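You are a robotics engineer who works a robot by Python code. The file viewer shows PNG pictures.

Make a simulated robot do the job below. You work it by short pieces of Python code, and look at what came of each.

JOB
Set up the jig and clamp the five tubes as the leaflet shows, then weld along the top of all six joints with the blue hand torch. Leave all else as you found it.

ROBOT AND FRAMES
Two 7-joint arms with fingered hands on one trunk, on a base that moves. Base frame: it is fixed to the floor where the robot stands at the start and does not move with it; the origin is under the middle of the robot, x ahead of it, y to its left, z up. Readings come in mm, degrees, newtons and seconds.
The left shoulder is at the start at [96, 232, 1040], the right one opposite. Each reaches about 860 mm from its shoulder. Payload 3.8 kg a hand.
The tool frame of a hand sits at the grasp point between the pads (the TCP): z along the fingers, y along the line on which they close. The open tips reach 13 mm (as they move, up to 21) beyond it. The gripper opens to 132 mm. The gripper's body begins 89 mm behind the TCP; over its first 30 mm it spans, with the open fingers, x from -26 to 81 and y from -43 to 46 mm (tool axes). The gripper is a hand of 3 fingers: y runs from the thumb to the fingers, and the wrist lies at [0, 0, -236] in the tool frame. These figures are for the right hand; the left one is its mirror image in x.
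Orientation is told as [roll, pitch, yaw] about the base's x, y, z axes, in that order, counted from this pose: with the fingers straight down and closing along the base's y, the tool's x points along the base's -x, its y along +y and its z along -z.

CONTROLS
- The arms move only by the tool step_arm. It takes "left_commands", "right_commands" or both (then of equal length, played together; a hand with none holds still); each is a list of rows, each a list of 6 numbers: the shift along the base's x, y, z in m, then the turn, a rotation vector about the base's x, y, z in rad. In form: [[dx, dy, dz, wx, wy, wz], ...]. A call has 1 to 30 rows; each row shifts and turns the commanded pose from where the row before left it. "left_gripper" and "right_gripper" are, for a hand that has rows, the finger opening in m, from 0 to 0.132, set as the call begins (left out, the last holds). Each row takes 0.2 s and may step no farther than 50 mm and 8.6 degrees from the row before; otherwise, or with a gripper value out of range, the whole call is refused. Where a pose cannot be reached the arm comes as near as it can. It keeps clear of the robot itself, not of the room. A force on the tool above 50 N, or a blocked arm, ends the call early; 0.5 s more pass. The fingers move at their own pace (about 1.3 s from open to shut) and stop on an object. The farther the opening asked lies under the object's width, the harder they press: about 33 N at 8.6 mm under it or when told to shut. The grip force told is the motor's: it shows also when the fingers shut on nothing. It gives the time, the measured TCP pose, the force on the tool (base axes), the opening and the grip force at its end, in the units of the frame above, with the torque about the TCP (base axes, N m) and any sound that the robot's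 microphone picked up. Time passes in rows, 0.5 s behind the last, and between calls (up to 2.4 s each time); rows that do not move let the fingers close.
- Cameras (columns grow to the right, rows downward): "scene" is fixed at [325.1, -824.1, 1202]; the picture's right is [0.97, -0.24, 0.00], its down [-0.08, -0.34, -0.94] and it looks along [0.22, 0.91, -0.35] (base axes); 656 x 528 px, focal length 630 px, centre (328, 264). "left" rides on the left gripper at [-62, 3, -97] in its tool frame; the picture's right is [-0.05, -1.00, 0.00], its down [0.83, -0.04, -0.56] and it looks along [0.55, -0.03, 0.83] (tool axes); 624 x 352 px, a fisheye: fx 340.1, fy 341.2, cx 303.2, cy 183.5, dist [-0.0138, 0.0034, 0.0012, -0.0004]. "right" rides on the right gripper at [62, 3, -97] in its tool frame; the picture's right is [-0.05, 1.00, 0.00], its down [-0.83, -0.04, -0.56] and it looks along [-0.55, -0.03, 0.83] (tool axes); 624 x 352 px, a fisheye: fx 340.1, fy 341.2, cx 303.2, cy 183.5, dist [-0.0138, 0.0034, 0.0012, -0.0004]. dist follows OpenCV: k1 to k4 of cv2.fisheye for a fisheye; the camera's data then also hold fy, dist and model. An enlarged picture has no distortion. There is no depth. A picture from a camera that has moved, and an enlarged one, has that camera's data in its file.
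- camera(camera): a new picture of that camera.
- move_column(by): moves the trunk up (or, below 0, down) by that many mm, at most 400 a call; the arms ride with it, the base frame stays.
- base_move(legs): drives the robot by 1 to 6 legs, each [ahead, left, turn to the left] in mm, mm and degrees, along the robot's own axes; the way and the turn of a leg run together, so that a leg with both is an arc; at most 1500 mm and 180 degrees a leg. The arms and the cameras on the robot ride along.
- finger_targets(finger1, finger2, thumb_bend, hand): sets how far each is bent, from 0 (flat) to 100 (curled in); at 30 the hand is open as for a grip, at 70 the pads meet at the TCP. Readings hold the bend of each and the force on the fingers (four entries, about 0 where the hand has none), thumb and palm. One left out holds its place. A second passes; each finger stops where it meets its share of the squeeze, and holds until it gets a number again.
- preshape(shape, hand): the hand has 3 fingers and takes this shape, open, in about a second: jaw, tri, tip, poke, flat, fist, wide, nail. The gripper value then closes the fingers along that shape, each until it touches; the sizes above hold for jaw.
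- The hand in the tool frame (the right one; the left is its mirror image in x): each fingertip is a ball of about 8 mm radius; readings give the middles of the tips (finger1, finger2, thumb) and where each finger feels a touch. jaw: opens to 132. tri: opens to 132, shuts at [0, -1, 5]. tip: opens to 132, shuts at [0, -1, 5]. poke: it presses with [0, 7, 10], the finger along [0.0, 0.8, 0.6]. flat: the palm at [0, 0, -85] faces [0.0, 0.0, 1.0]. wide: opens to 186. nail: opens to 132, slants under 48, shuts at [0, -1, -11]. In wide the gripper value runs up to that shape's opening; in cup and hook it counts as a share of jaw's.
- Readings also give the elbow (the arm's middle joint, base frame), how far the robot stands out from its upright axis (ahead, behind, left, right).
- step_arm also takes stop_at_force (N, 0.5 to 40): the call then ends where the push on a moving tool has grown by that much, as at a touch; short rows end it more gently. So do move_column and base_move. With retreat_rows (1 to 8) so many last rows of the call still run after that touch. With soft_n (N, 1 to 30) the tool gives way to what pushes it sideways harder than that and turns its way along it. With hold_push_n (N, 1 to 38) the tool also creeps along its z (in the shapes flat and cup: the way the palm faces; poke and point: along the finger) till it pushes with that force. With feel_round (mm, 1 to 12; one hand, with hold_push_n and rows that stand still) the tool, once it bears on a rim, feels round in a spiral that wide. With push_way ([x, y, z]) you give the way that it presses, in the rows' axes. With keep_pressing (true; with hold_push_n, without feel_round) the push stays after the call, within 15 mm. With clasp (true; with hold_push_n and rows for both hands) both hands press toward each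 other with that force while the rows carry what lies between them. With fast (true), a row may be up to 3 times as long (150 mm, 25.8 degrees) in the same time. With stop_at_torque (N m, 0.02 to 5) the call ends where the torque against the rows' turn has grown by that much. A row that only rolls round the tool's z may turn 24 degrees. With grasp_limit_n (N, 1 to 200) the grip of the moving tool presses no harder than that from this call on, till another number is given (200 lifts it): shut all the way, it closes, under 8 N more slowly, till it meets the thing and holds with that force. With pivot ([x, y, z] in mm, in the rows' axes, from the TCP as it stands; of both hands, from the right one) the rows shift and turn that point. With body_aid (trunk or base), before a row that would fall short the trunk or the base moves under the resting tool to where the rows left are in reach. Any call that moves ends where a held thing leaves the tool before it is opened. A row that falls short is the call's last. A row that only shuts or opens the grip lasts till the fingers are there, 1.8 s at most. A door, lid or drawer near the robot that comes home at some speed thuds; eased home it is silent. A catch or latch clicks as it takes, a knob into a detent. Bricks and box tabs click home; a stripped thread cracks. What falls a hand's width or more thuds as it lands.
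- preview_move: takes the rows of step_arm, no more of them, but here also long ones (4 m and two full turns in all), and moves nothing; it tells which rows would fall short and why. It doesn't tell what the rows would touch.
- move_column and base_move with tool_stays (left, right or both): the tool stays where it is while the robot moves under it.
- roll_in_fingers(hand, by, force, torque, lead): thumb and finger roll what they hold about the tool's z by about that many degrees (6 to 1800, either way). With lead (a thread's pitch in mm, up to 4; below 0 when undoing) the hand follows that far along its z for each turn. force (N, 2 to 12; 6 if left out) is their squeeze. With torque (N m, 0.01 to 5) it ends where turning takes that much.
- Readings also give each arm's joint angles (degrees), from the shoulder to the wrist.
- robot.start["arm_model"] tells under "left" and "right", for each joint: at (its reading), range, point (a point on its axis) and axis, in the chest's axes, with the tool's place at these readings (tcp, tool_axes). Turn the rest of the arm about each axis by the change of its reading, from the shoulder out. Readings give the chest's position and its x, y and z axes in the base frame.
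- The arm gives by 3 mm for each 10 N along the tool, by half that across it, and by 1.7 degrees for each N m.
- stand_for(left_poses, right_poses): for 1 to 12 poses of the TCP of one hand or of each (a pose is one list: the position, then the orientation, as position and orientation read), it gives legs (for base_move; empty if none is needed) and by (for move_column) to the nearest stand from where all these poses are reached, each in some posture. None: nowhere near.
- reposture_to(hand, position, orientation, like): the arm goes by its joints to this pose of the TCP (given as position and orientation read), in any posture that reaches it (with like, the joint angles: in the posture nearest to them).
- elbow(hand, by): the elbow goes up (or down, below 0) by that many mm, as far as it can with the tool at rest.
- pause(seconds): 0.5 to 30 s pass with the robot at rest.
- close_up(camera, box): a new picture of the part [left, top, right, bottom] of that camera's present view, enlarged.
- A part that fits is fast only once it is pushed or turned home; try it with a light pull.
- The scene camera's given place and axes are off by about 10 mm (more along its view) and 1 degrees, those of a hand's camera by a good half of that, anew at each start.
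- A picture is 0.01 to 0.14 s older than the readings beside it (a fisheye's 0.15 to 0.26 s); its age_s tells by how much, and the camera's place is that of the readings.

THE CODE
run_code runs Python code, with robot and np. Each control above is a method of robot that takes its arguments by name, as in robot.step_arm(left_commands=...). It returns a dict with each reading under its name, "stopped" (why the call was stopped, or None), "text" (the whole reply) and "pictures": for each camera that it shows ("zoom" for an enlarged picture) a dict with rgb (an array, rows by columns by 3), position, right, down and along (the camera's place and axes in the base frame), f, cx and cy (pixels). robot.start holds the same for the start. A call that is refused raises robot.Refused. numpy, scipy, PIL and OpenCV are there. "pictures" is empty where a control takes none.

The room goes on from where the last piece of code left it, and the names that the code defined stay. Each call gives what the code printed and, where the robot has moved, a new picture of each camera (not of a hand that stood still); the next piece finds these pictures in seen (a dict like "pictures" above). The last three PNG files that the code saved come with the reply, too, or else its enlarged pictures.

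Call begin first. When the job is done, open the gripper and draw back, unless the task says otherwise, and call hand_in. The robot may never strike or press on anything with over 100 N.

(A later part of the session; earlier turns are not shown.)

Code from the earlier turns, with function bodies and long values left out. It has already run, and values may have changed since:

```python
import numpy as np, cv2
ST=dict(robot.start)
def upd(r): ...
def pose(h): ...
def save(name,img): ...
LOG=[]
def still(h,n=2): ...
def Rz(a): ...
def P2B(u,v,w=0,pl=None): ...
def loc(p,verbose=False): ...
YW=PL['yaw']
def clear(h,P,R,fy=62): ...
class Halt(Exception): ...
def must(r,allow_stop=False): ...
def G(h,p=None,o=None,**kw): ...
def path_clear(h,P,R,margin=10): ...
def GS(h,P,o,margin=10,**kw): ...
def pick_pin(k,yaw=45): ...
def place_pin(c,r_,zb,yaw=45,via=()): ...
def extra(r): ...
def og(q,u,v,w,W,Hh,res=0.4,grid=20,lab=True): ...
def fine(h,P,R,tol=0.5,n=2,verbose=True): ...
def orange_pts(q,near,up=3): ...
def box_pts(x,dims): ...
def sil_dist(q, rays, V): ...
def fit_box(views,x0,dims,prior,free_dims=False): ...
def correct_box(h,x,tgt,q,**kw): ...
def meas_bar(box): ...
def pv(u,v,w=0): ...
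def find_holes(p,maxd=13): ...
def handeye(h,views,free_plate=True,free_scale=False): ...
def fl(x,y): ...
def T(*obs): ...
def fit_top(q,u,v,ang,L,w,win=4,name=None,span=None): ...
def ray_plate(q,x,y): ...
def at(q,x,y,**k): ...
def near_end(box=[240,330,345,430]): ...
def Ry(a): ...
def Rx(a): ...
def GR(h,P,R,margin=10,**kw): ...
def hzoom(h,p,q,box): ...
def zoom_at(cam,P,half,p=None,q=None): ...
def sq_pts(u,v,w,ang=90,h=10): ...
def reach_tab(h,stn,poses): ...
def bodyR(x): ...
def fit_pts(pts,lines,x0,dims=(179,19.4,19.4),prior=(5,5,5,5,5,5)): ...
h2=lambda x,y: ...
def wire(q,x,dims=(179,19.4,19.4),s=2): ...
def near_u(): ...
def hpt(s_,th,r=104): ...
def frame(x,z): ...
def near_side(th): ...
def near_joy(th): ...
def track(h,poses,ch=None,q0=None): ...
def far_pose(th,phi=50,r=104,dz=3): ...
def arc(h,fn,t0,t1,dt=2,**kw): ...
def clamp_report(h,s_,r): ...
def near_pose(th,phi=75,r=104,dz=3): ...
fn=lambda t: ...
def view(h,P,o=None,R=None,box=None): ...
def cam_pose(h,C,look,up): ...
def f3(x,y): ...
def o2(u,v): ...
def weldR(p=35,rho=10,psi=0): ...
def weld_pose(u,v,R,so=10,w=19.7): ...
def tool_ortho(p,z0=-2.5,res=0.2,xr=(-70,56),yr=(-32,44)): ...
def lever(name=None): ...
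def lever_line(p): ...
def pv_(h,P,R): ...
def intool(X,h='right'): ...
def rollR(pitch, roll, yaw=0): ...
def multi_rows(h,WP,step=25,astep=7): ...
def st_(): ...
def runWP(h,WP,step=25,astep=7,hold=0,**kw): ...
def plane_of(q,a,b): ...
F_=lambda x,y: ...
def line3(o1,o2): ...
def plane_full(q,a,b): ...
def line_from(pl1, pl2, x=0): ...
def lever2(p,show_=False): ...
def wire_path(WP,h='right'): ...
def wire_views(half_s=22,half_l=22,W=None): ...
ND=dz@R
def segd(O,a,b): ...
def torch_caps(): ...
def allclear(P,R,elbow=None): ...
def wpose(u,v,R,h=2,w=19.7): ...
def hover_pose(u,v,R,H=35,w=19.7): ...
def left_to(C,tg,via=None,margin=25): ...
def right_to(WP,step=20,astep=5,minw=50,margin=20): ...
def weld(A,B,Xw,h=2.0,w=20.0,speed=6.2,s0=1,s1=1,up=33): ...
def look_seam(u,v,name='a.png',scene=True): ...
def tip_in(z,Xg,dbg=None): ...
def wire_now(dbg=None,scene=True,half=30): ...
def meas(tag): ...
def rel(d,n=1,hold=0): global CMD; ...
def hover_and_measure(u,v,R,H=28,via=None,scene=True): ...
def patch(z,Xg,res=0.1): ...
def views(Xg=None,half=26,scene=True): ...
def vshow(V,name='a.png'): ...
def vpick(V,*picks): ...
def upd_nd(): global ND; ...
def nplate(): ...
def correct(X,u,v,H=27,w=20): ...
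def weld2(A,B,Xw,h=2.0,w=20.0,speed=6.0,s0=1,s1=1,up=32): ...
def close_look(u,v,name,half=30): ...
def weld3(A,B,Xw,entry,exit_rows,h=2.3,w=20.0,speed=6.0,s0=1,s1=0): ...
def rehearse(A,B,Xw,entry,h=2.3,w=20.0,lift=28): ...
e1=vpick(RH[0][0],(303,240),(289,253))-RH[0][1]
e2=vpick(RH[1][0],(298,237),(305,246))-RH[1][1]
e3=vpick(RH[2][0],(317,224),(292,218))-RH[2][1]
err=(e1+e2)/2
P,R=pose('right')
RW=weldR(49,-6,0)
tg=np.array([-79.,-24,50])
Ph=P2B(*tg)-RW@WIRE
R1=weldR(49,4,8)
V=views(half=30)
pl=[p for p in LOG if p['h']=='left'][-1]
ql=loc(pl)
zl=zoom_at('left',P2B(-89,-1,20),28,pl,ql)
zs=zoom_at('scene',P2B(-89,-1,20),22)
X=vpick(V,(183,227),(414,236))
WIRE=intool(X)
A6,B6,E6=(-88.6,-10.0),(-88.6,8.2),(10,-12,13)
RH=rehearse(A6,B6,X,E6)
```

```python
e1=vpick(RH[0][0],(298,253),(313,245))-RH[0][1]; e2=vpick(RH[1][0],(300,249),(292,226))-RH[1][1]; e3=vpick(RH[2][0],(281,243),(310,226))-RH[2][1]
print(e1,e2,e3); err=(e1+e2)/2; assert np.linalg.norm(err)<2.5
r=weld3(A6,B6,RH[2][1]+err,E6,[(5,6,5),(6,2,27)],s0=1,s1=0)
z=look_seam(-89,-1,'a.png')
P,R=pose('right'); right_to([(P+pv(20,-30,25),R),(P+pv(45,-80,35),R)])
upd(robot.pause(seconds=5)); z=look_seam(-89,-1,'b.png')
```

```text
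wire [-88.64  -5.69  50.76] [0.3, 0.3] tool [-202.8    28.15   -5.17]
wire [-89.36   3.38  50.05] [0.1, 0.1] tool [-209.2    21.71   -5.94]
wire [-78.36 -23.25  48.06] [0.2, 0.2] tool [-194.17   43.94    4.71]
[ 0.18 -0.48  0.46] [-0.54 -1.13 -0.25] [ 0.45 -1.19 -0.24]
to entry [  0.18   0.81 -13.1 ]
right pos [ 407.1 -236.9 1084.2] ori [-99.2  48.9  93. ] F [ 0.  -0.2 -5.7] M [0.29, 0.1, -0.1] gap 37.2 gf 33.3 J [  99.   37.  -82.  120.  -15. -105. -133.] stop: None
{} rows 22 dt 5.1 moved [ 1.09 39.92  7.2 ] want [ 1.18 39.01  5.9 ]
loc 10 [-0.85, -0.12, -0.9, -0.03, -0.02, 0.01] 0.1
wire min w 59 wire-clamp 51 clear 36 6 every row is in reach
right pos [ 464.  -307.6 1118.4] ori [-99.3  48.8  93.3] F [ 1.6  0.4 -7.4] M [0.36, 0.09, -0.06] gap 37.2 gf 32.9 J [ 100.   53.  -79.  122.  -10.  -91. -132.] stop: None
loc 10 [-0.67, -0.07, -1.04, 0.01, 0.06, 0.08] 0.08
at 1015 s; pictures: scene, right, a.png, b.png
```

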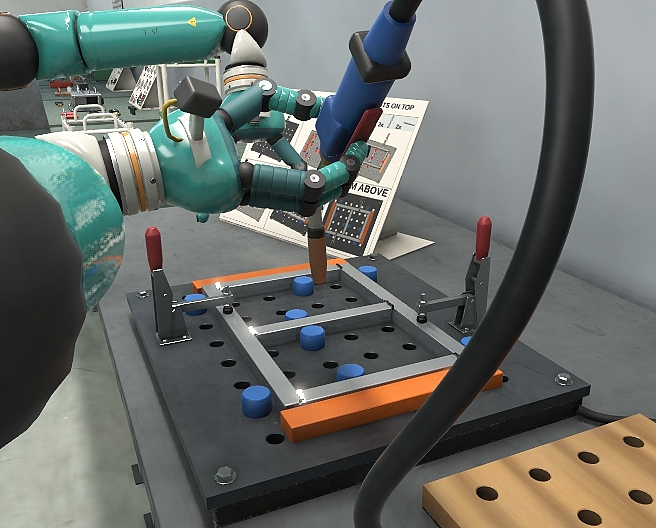

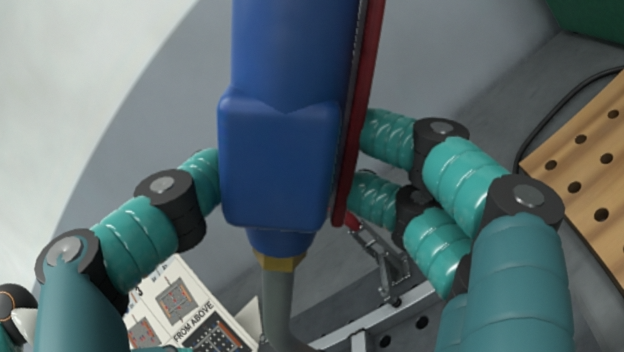

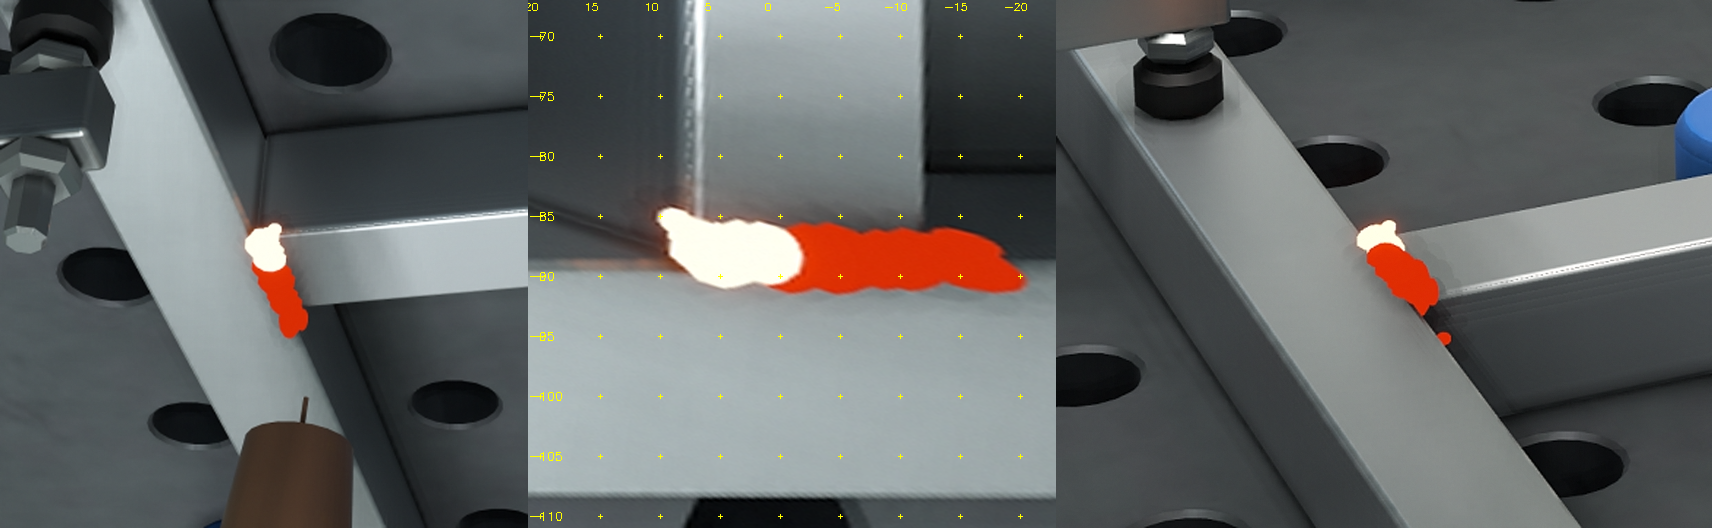

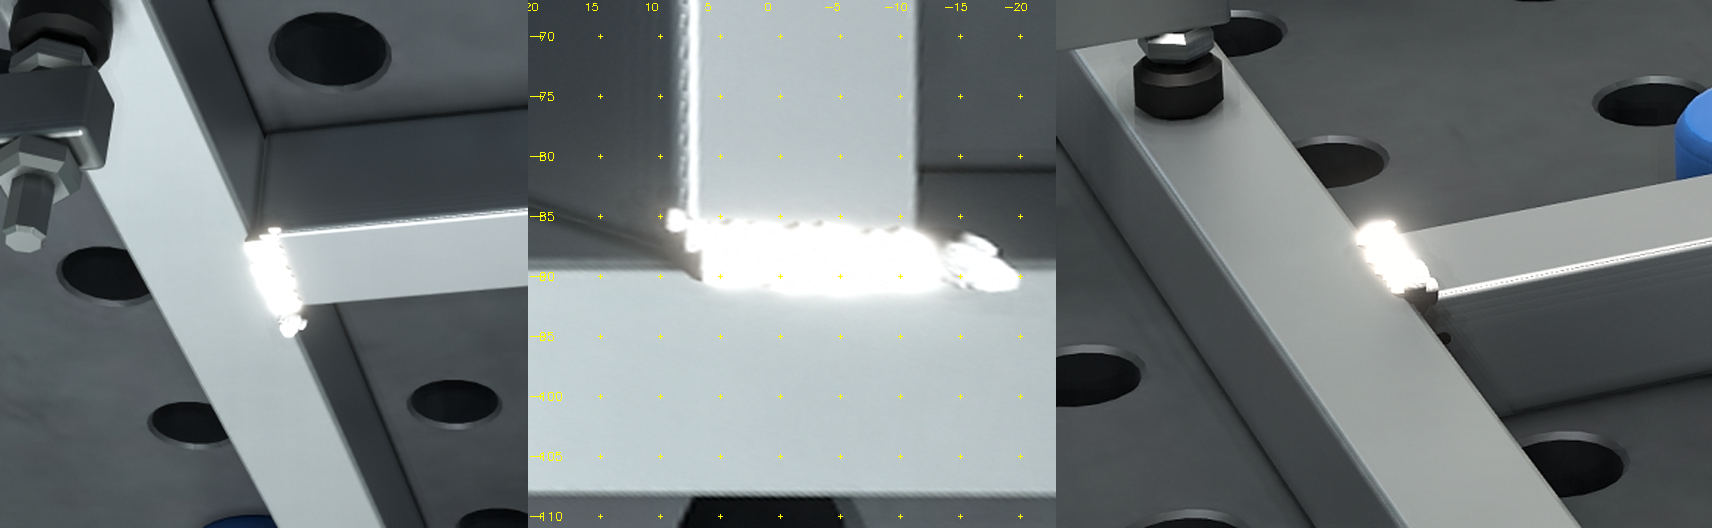

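```python
left_to((-10,340,205),(50,150,20))
RW=weldR(49,5,0); print(np.round((RW@ND)@Rz(YW),2),[np.round(allclear(wpose(90,v,RW),RW)) for v in (140,159)])
tg=np.array([79.,126,52]); Ph=P2B(*tg)-RW@WIRE
right_to([(P2B(20,30,105)-RW@WIRE,RW),(Ph+[0,0,22],RW),(Ph,RW)],minw=44,step=22,astep=4)
print('M tool',np.round(np.array(ST['right_moment'])@pose('right')[1]*100))
V=views(half=34); vshow(V)
z=look_seam(90,150,'b.png')
```

```text
left TCP [ 15. 260. 128.] [ -1.  13. 115.] clear 86 every row is in reach
left pos [460.4 114.8 981.6] ori [ -0.8  13.4 115.1] F [-0.4  0.7 -1.2] M [0.02, -0.04, -0.01] gap 131.4 gf 0.0 J [110.  49. -79.  22. -71.  92.  13.] stop: None
[-0.1   0.02 -0.99] [array([26., 97., 24.]), array([ 18., 108.,  23.])]
wire min w 52 wire-clamp 113 clear 50 13 every row is in reach
right pos [ 576.6  -92.3 1083.9] ori [-82.2  48.6 105.7] F [-0.9 -0.6 -7.9] M [0.38, 0.09, -0.11] gap 37.2 gf 32.7 J [ 110.   13.  -77.   56.    4.  -66. -137.] stop: None
M tool [-7.  3. 40.]
loc 5 [0.2, 0.31, -0.06, 0.02, -0.05, 0.2] 0.1
loc 5 [0.21, 0.34, -0.04, 0.02, -0.05, 0.2] 0.1
at 1019 s; pictures: scene, right, left, a.png, b.png
```

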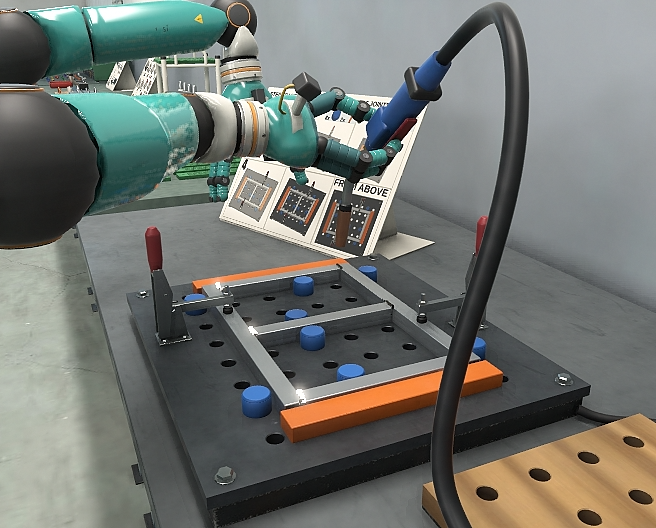

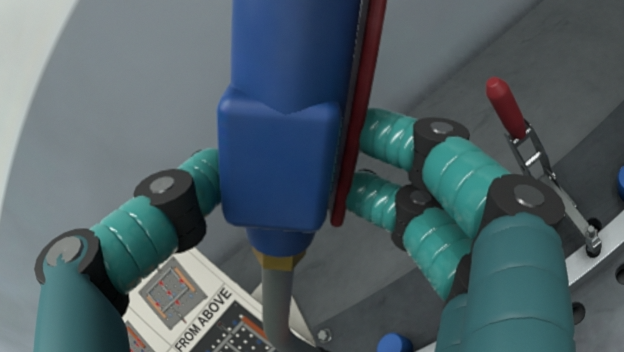

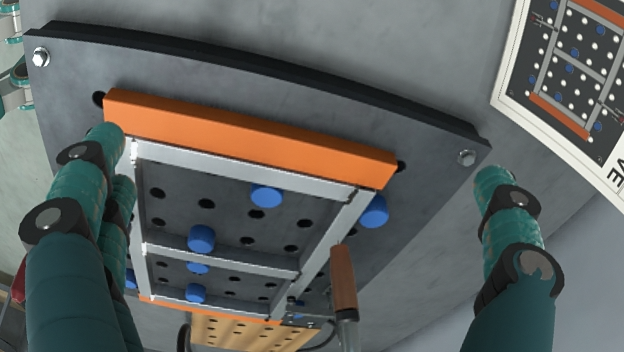

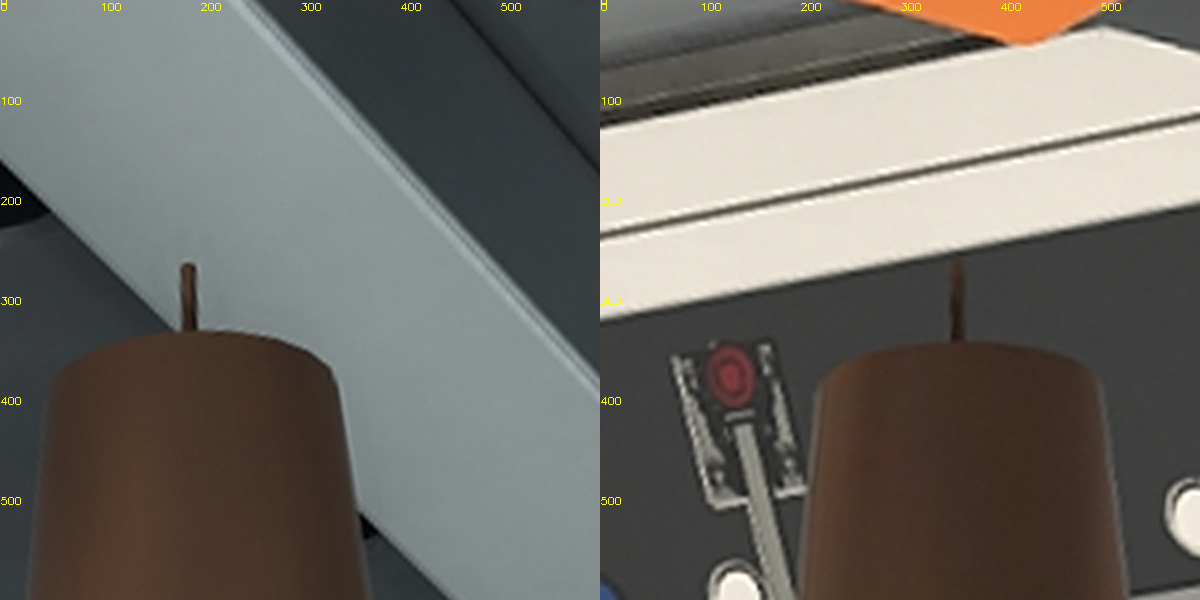

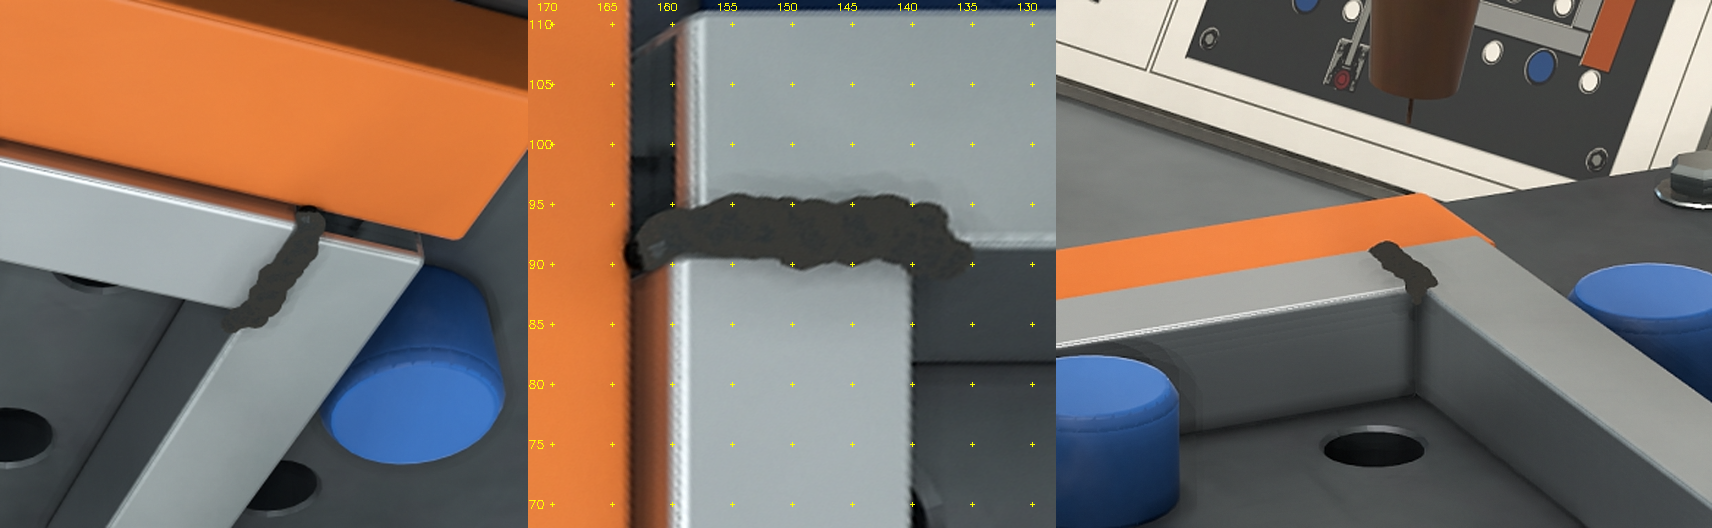

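```python
X=vpick(V,(188,263),(357,256)); WIRE=intool(X); upd_nd(); print(nplate())
A4,B4,E4=(90.1,141.2),(90.1,157.3),(-9,-13,13)
RH=rehearse(A4,B4,X,E4)
for (Vv,c),nm in zip(RH,'abc'): vshow(Vv,nm+'.png')
```

```text
wire [ 84.86 130.26  52.68] [0.8, 0.8] tool [-194.97   44.84    8.83]
[-0.09  0.03 -1.  ]
loc 5 [0.45, 0.44, -0.24, 0.09, 0.04, 0.21] 0.06
loc 7 [0.89, 0.45, -0.22, 0.03, 0.08, 0.1] 0.09
loc 5 [0.47, 0.66, -0.16, 0.11, -0.01, 0.16] 0.05
at 1026 s; pictures: scene, right, a.png, b.png, c.png
```

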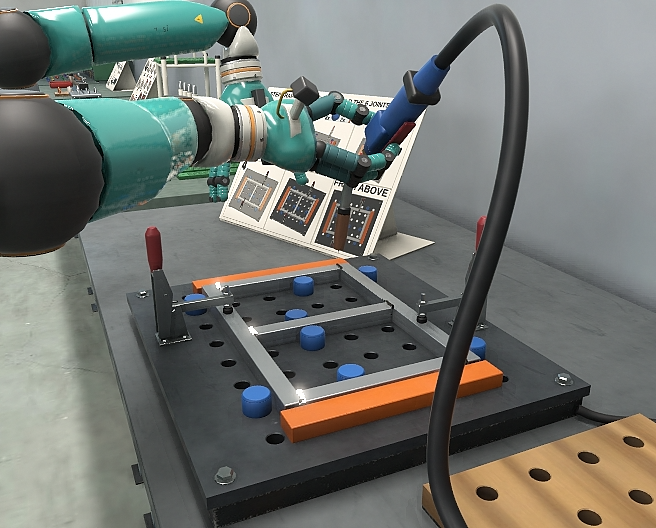

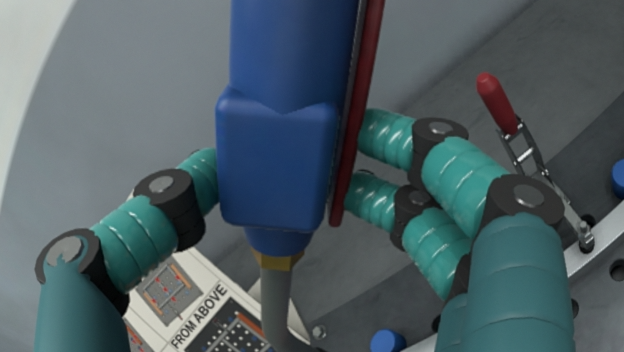

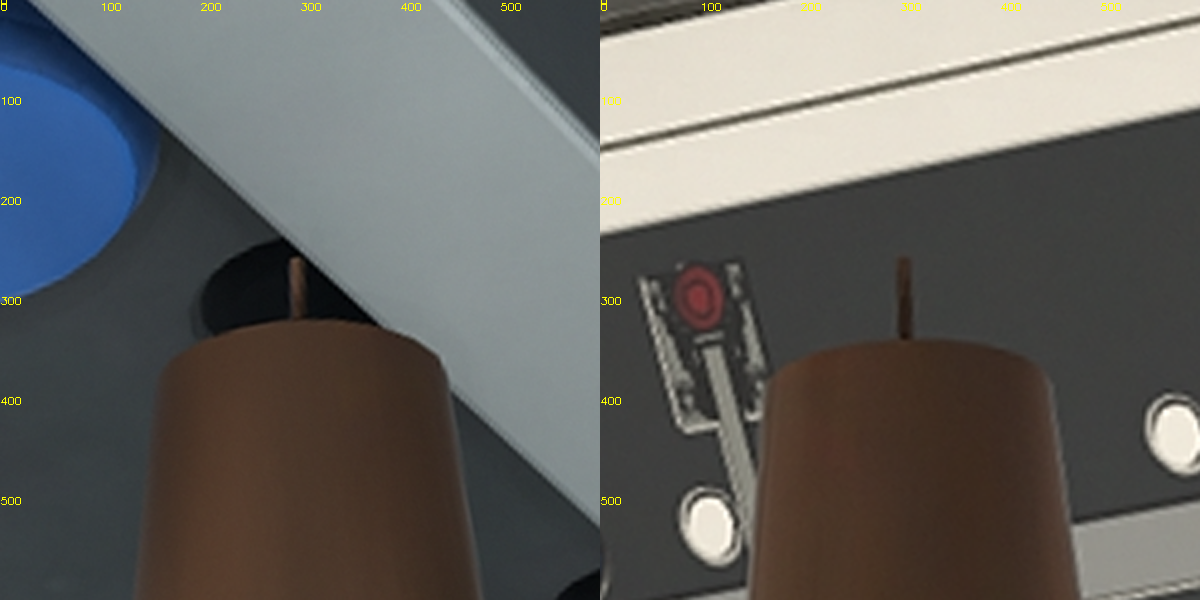

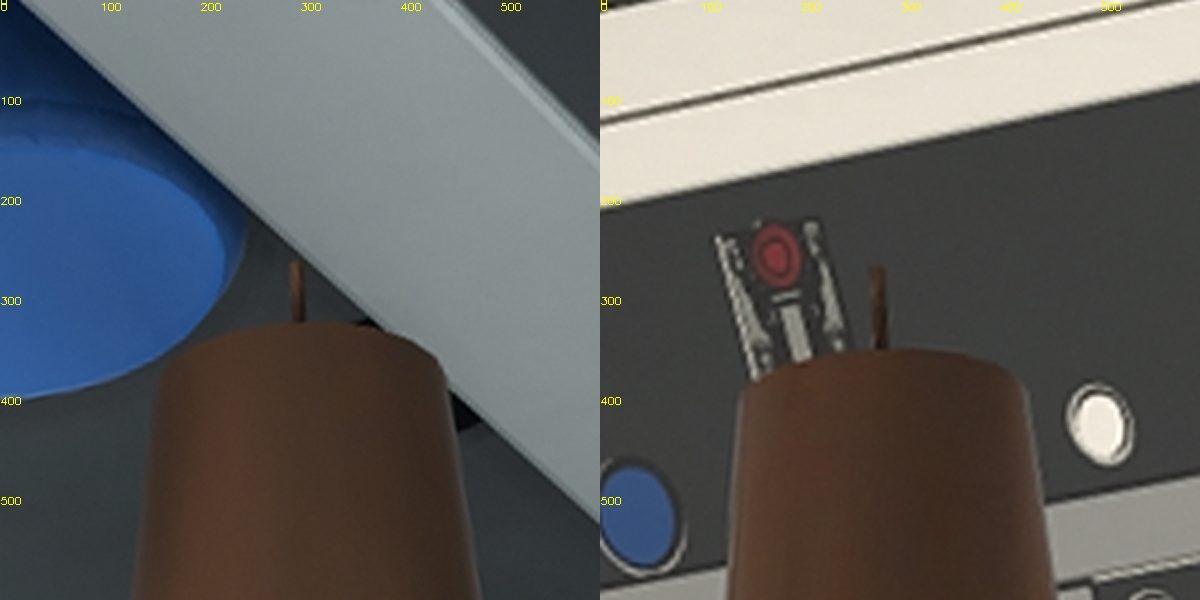

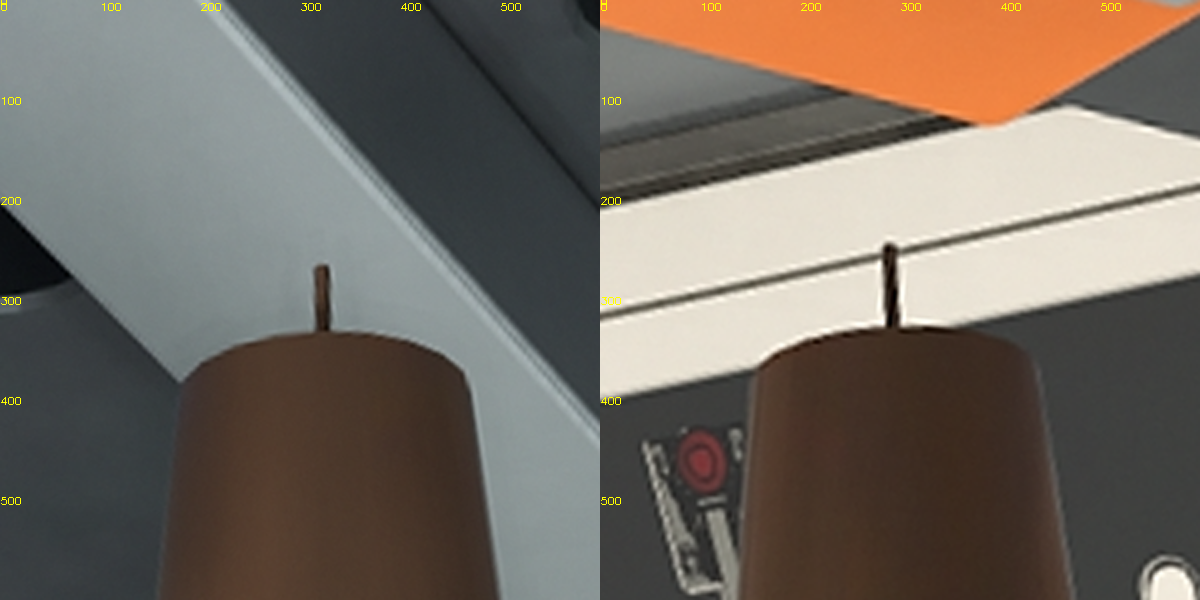

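```python
e1=vpick(RH[0][0],(296,258),(303,257))-RH[0][1]; e2=vpick(RH[1][0],(296,261),(278,267))-RH[1][1]; e3=vpick(RH[2][0],(321,265),(289,244))-RH[2][1]
print(e1,e2,e3); err=(e1+e2)/2; assert np.linalg.norm(err)<2.5
r=weld3(A4,B4,RH[2][1]+err,E4,[(3,0,26),(1,0,8)],s0=1,s1=0,speed=6.3)
z=look_seam(90,150,'a.png')
P,R=pose('right'); right_to([(P+pv(-25,-45,25),R)])
upd(robot.pause(seconds=5)); z=look_seam(90,150,'b.png')
```

```text
wire [ 90.6  145.34  51.15] [0.1, 0.1] tool [-204.13   27.44   19.36]
wire [ 89.9  154.91  51.89] [0.3, 0.3] tool [-209.92   19.79   18.56]
wire [ 80.49 127.23  49.2 ] [0.3, 0.3] tool [-194.35   42.98    9.52]
[ 0.31 -0.09  0.85] [-0.39  0.9   1.59] [-0.81 -0.91  0.9 ]
to entry [  0.05  -0.4  -14.22]
right pos [ 579.8  -64.8 1086.3] ori [-82.2  48.6 105.8] F [-1.2 -1.4 -8.1] M [0.43, 0.11, -0.16] gap 36.5 gf 32.7 J [ 112.    6.  -76.   44.    4.  -61. -138.] stop: None
{} rows 20 dt 4.4 moved [12.93 30.51  7.5 ] want [13.05 28.7   6.78]
loc 7 [0.75, 0.42, -0.01, 0.02, 0.1, 0.08] 0.06
wire min w 60 wire-clamp 165 clear 50 3 every row is in reach
right pos [ 563.3 -114.5 1111.7] ori [-82.2  48.6 105.8] F [-1.5 -0.7 -7. ] M [0.39, 0.08, -0.14] gap 36.5 gf 32.8 J [ 110.   19.  -76.   67.    6.  -71. -139.] stop: None
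loc 7 [0.36, 0.28, 0.08, 0.14, -0.02, 0.18] 0.06
at 1036 s; pictures: scene, right, a.png, b.png
```

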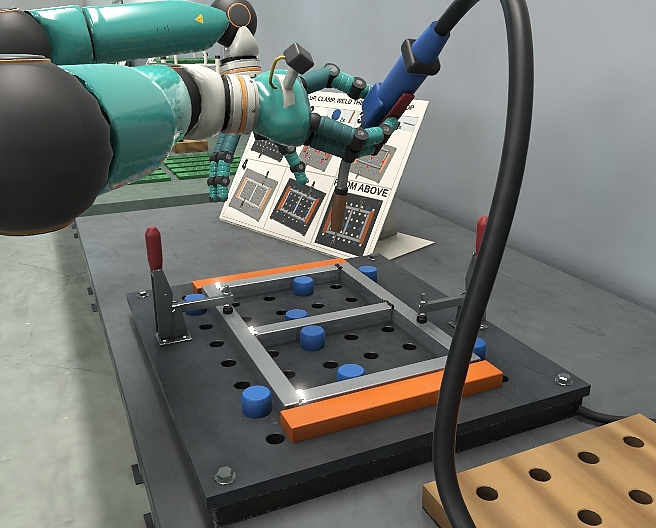

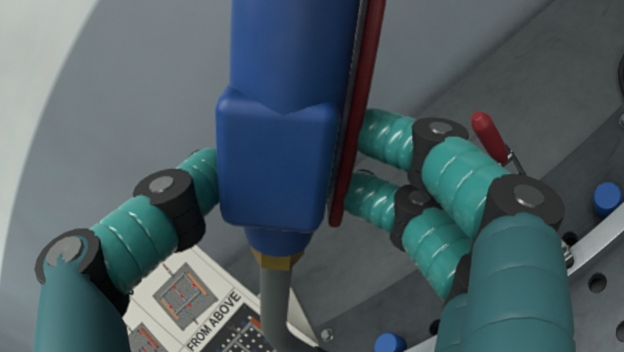

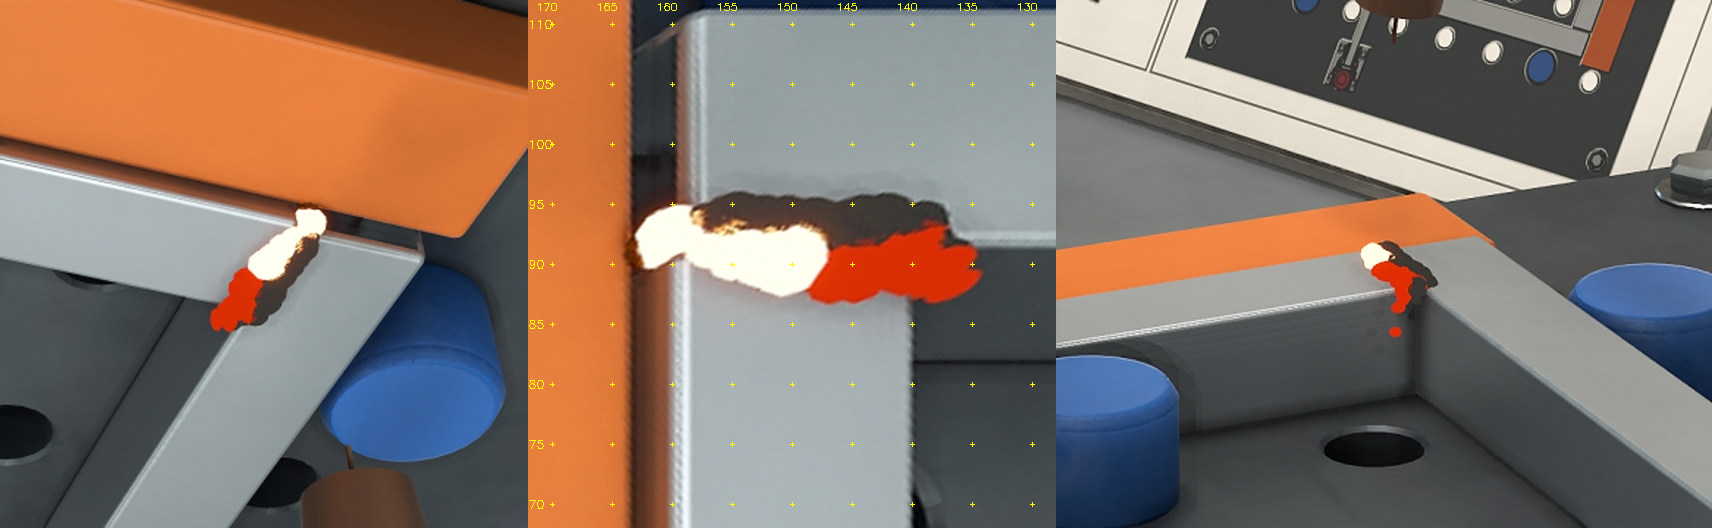

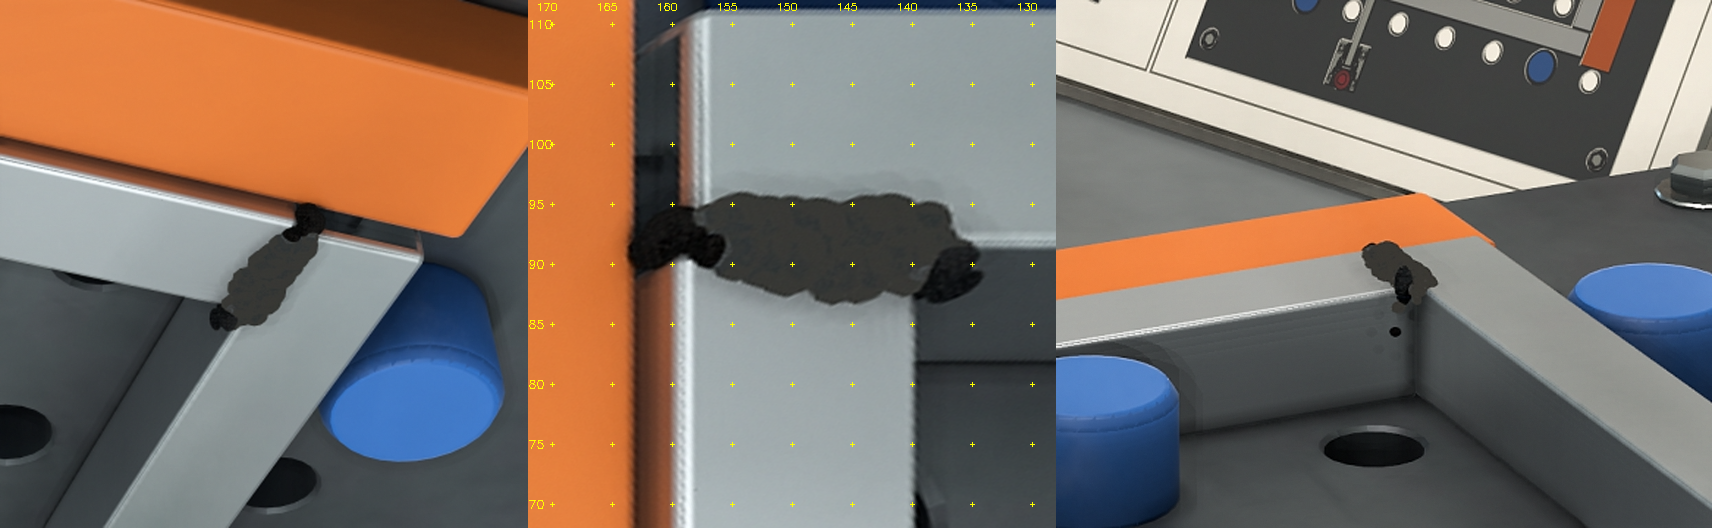

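```python
RW=weldR(48,4,-3); print(np.round((RW@ND)@Rz(YW),2),[np.round(allclear(wpose(90,v,RW),RW)) for v in (-142,-160)],np.round(allclear(wpose(80,-128,RW,15),RW)))
tg=np.array([79.,-129,52]); Ph=P2B(*tg)-RW@WIRE
right_to([(P2B(30,20,110)-RW@WIRE,RW),(P2B(35,-120,100)-RW@WIRE,RW),(Ph+[0,0,22],RW),(Ph,RW)],minw=44,step=22,astep=4)
left_to((-25,130,205),(30,-130,20),via=[(P2B(-20,180,170),pose('left')[1])]); still('right',2)
print('M tool',np.round(np.array(ST['right_moment'])@pose('right')[1]*100))
V=views(half=30); vshow(V)
z=look_seam(90,-150,'b.png')
```

```text
[-0.06  0.05 -1.  ] [array([156.,  66., 227.]), array([171.,  84., 244.])] [155.  54. 216.]
wire min w 52 wire-clamp 64 clear 57 16 every row is in reach
right pos [ 607.  -353.7 1082.6] ori [-84.4  48.  101.1] F [-0.6  0.2 -6.8] M [0.27, 0.09, -0.15] gap 36.5 gf 32.4 J [  96.   54.  -74.   96.   -0.  -65. -134.] stop: None
left TCP [ -6.  38. 141.] [ -1.  21. 109.] clear 62 every row is in reach
left pos [ 479.7 -106.6  996. ] ori [ -0.9  21.3 108.9] F [0.2 0.3 0.8] M [0.01, -0.02, -0.02] gap 131.4 gf 0.0 J [111.  45. -74.  51. -69.  81.  39.] stop: None
M tool [-13.   3.  29.]
loc 10 [-0.47, -0.0, 0.45, -0.13, -0.11, 0.0] 0.08
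loc 11 [-0.52, -0.02, 0.45, -0.13, -0.11, 0.03] 0.13
at 1043 s; pictures: scene, right, left, a.png, b.png
```

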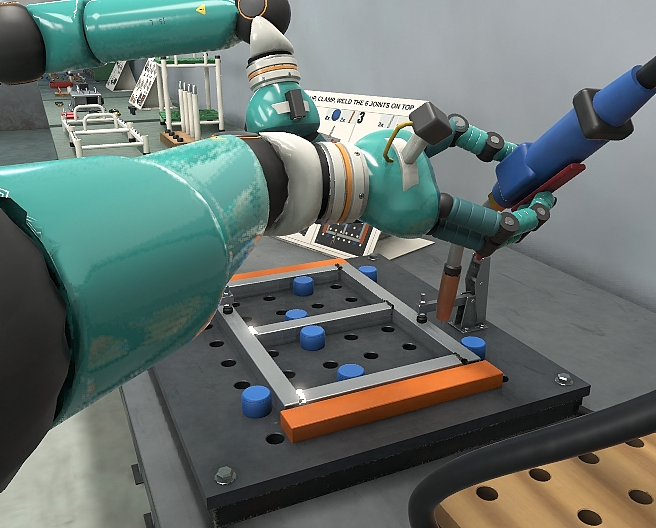

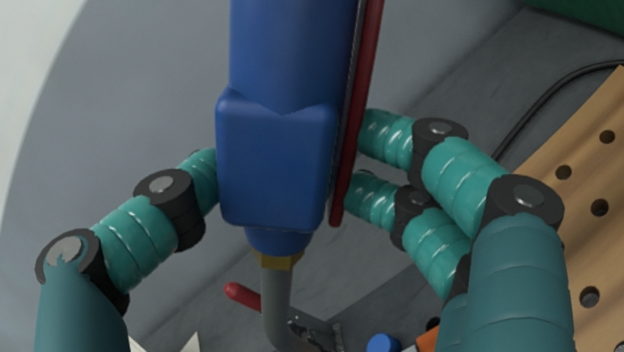

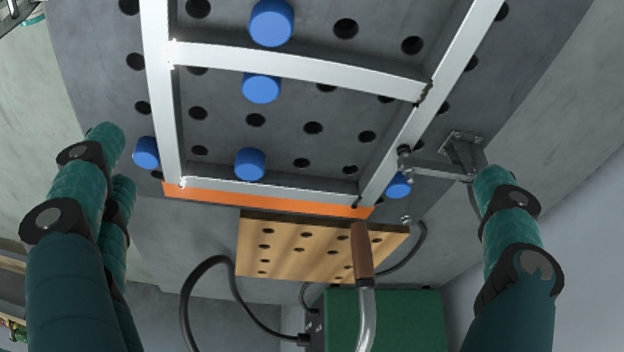

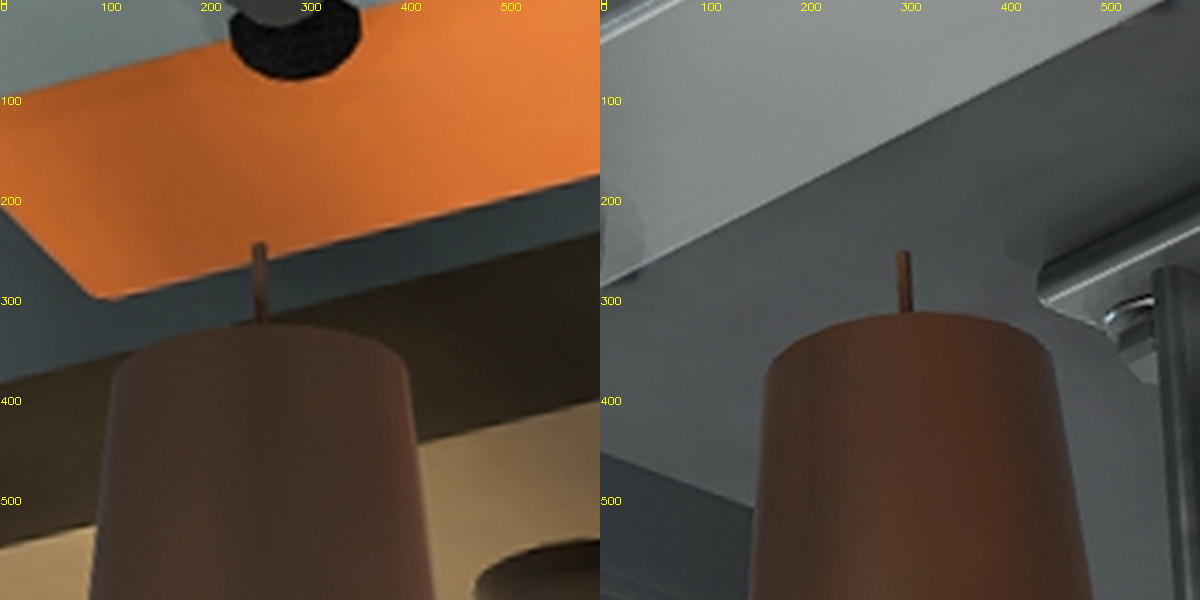

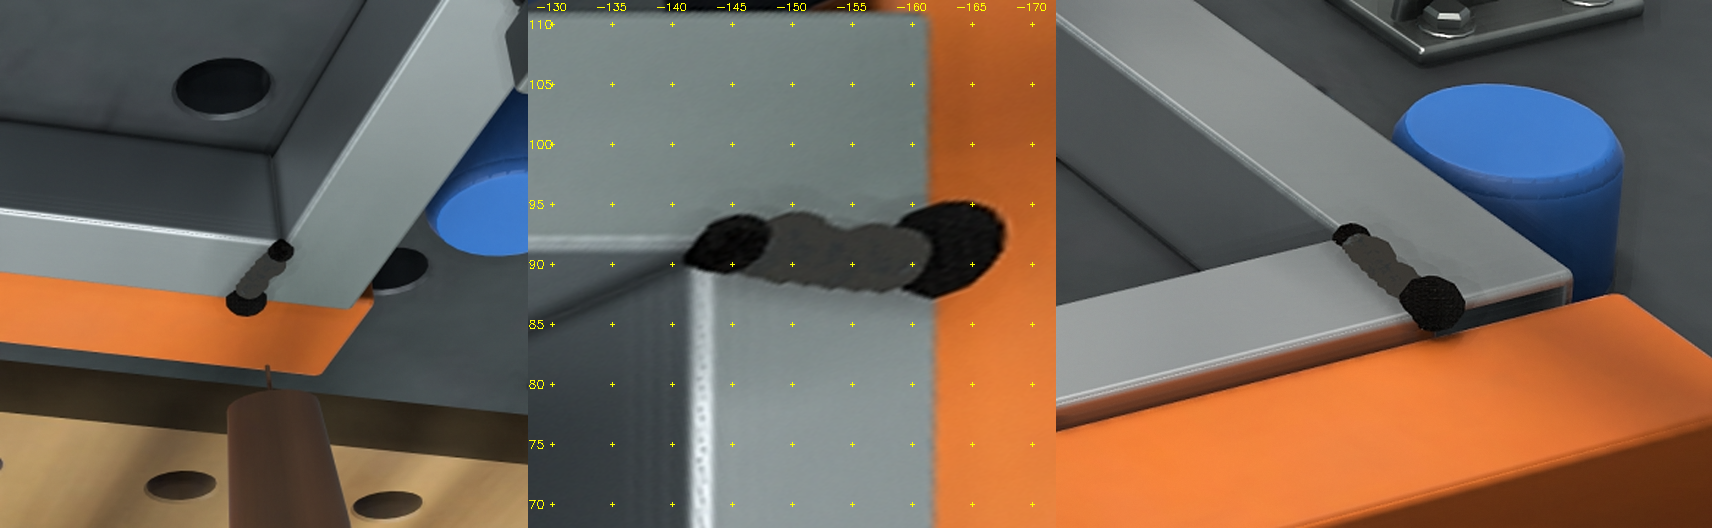

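```python
X=vpick(V,(259,243),(303,252)); WIRE=intool(X); upd_nd(); print(nplate())
A2,B2,E2=(90.5,-142.6),(90.4,-158.8),(-9,13,13)
RH=rehearse(A2,B2,X,E2)
for (Vv,c),nm in zip(RH,'abc'): vshow(Vv,nm+'.png')
```

```text
wire [  79.93 -128.97   52.56] [0.3, 0.3] tool [-195.68   43.78   10.18]
[-0.05  0.04 -1.  ]
loc 10 [-0.42, 0.09, 0.37, -0.14, -0.09, -0.0] 0.09
loc 10 [-0.44, 0.01, 0.34, -0.13, -0.08, -0.01] 0.08
loc 11 [-0.47, -0.07, 0.33, -0.12, -0.09, 0.0] 0.08
at 1048 s; pictures: scene, right, a.png, b.png, c.png
```

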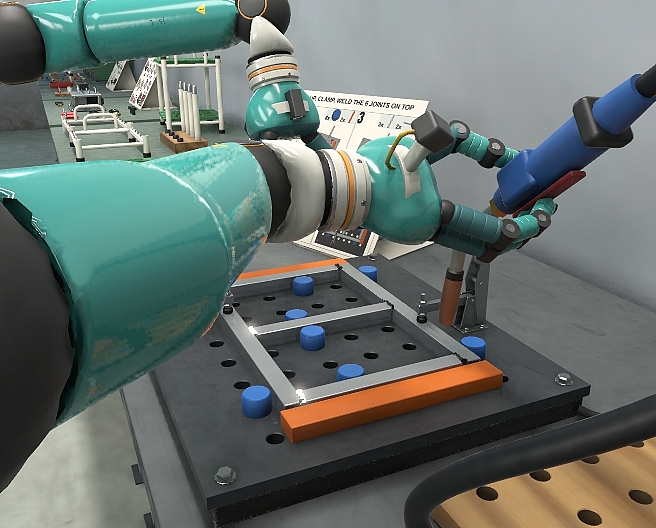

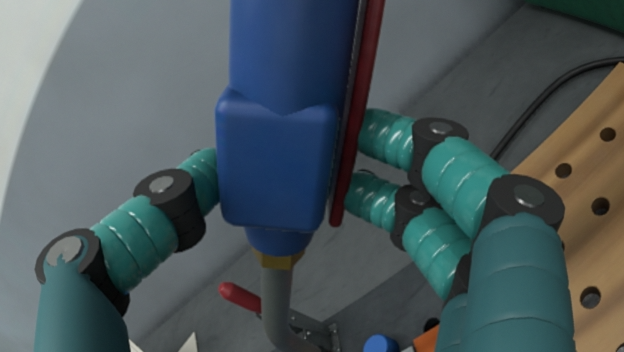

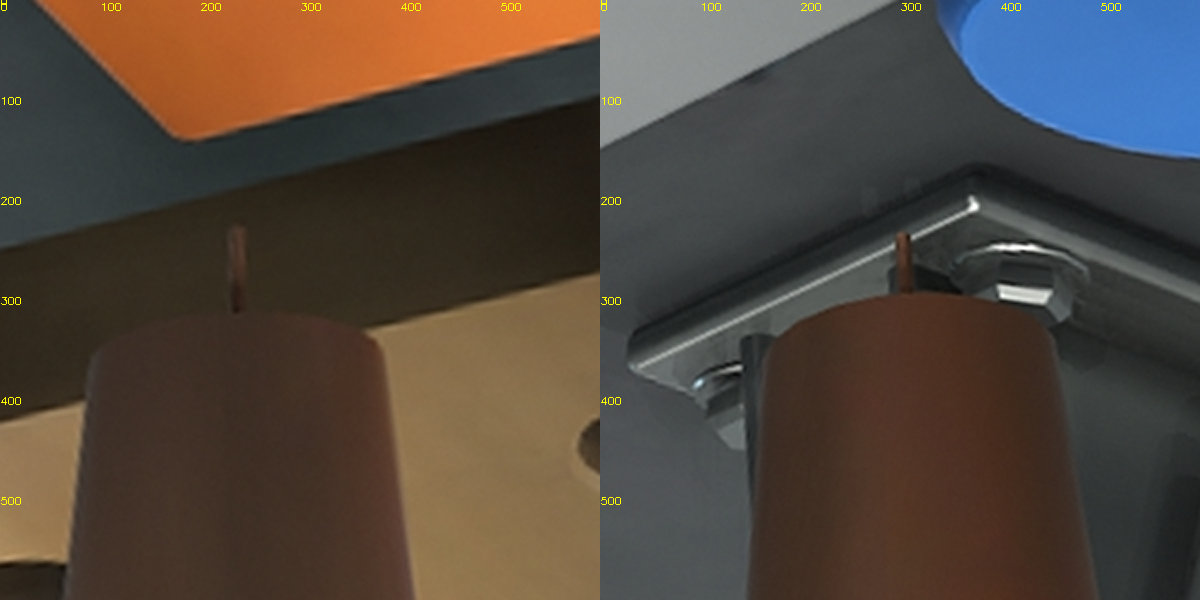

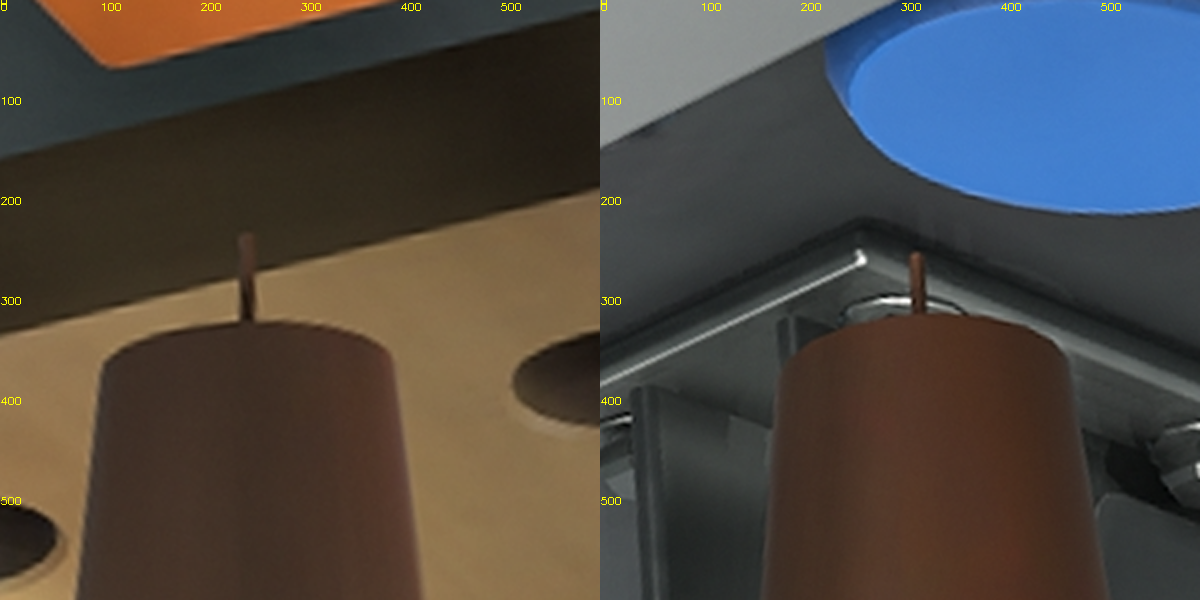

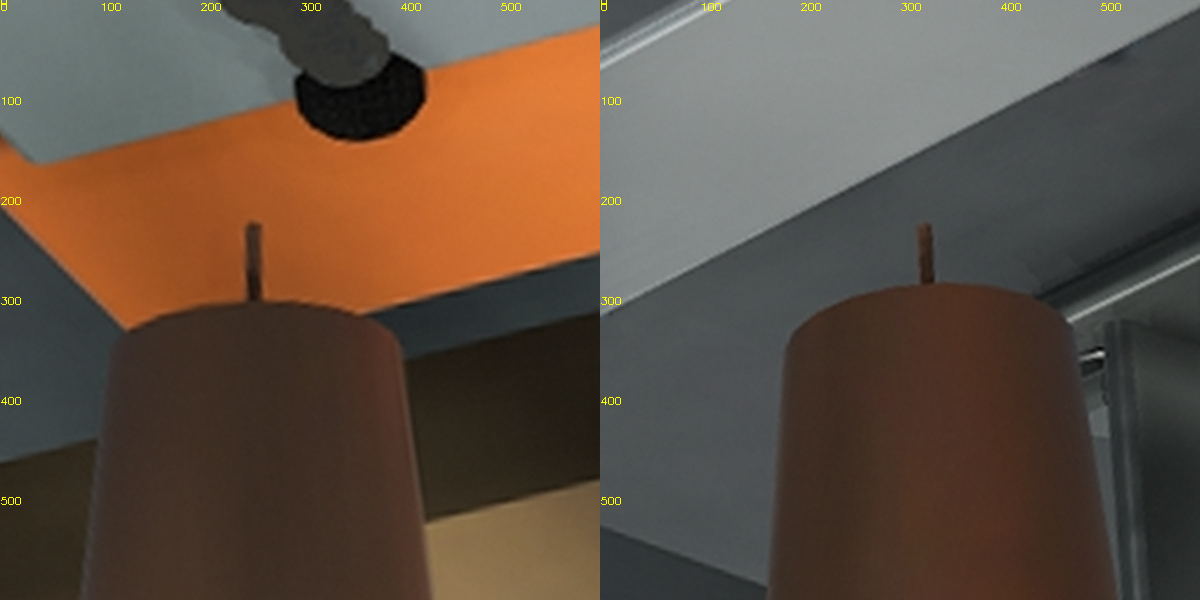

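```python
e1=vpick(RH[0][0],(237,227),(302,233))-RH[0][1]; e2=vpick(RH[1][0],(247,234),(316,253))-RH[1][1]; e3=vpick(RH[2][0],(253,224),(324,224))-RH[2][1]
print(e1,e2,e3); err=e1; assert np.linalg.norm(err)<3
r=weld3((90.5,-142.6),(90.5,-143.9),RH[2][1]+err,E2,[(-5,9,3),(-5,6,28)],s0=1,s1=0,speed=6.3)
z=look_seam(90,-150,'a.png')
P,R=pose('right'); right_to([(P+pv(-20,-30,40),R)])
upd(robot.pause(seconds=6)); z=look_seam(90,-150,'b.png')
```

```text
wire [  92.71 -145.16   49.19] [0.8, 0.8] tool [-181.86   53.54   20.9 ]
wire [  92.7  -154.37   49.88] [0.1, 0.1] tool [-175.19   59.92   21.36]
wire [  83.69 -129.11   46.8 ] [0.3, 0.3] tool [-194.49   44.02   11.2 ]
[ 2.11  1.86 -1.11] [ 2.15  1.29 -0.42] [ 2.07  0.59 -1.5 ]
Traceback (most recent call last):
  File "code170", line 3, in <module>
    print(e1,e2,e3); err=e1; assert np.linalg.norm(err)<3
                                    ^^^^^^^^^^^^^^^^^^^^^
AssertionError
at 1048 s; pictures: none, as the robot has not moved
```

```python
err=np.array([2.1,1.4,-1.1])
r=weld3((90.5,-142.6),(90.5,-143.9),RH[2][1]+err,E2,[(-5,9,3),(-5,6,28)],s0=1,s1=0,speed=6.3)
z=look_seam(90,-150,'a.png')
P,R=pose('right'); right_to([(P+pv(-20,-30,40),R)])
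upd(robot.pause(seconds=6)); z=look_seam(90,-150,'b.png')
```

```text
to entry [ -2.1  -1.4 -11.9]
right pos [ 605.2 -354.4 1083.3] ori [-84.1  48.1 101.3] F [-0.4  1.2 -7.3] M [0.28, 0.12, -0.13] gap 36.5 gf 32.5 J [  97.   55.  -75.   96.    0.  -65. -134.] stop: None
{} rows 8 dt 2.1 moved [-5.01 -1.35  7.1 ] want [-3.1 -0.7  6.1]
loc 10 [-0.72, 0.14, 1.07, -0.1, -0.1, -0.01] 0.08
wire min w 61 wire-clamp 73 clear 59 3 every row is in reach
right pos [ 594.9 -387.1 1123.3] ori [-84.3  47.9 101.3] F [-0.1  0.5 -7.2] M [0.29, 0.12, -0.1] gap 36.5 gf 33.0 J [  99.   62.  -73.  103.    6.  -65. -136.] stop: None
loc 11 [-0.41, 1.0, -1.09, -0.01, 0.02, 0.09] 0.1
at 1058 s; pictures: scene, right, a.png, b.png
```

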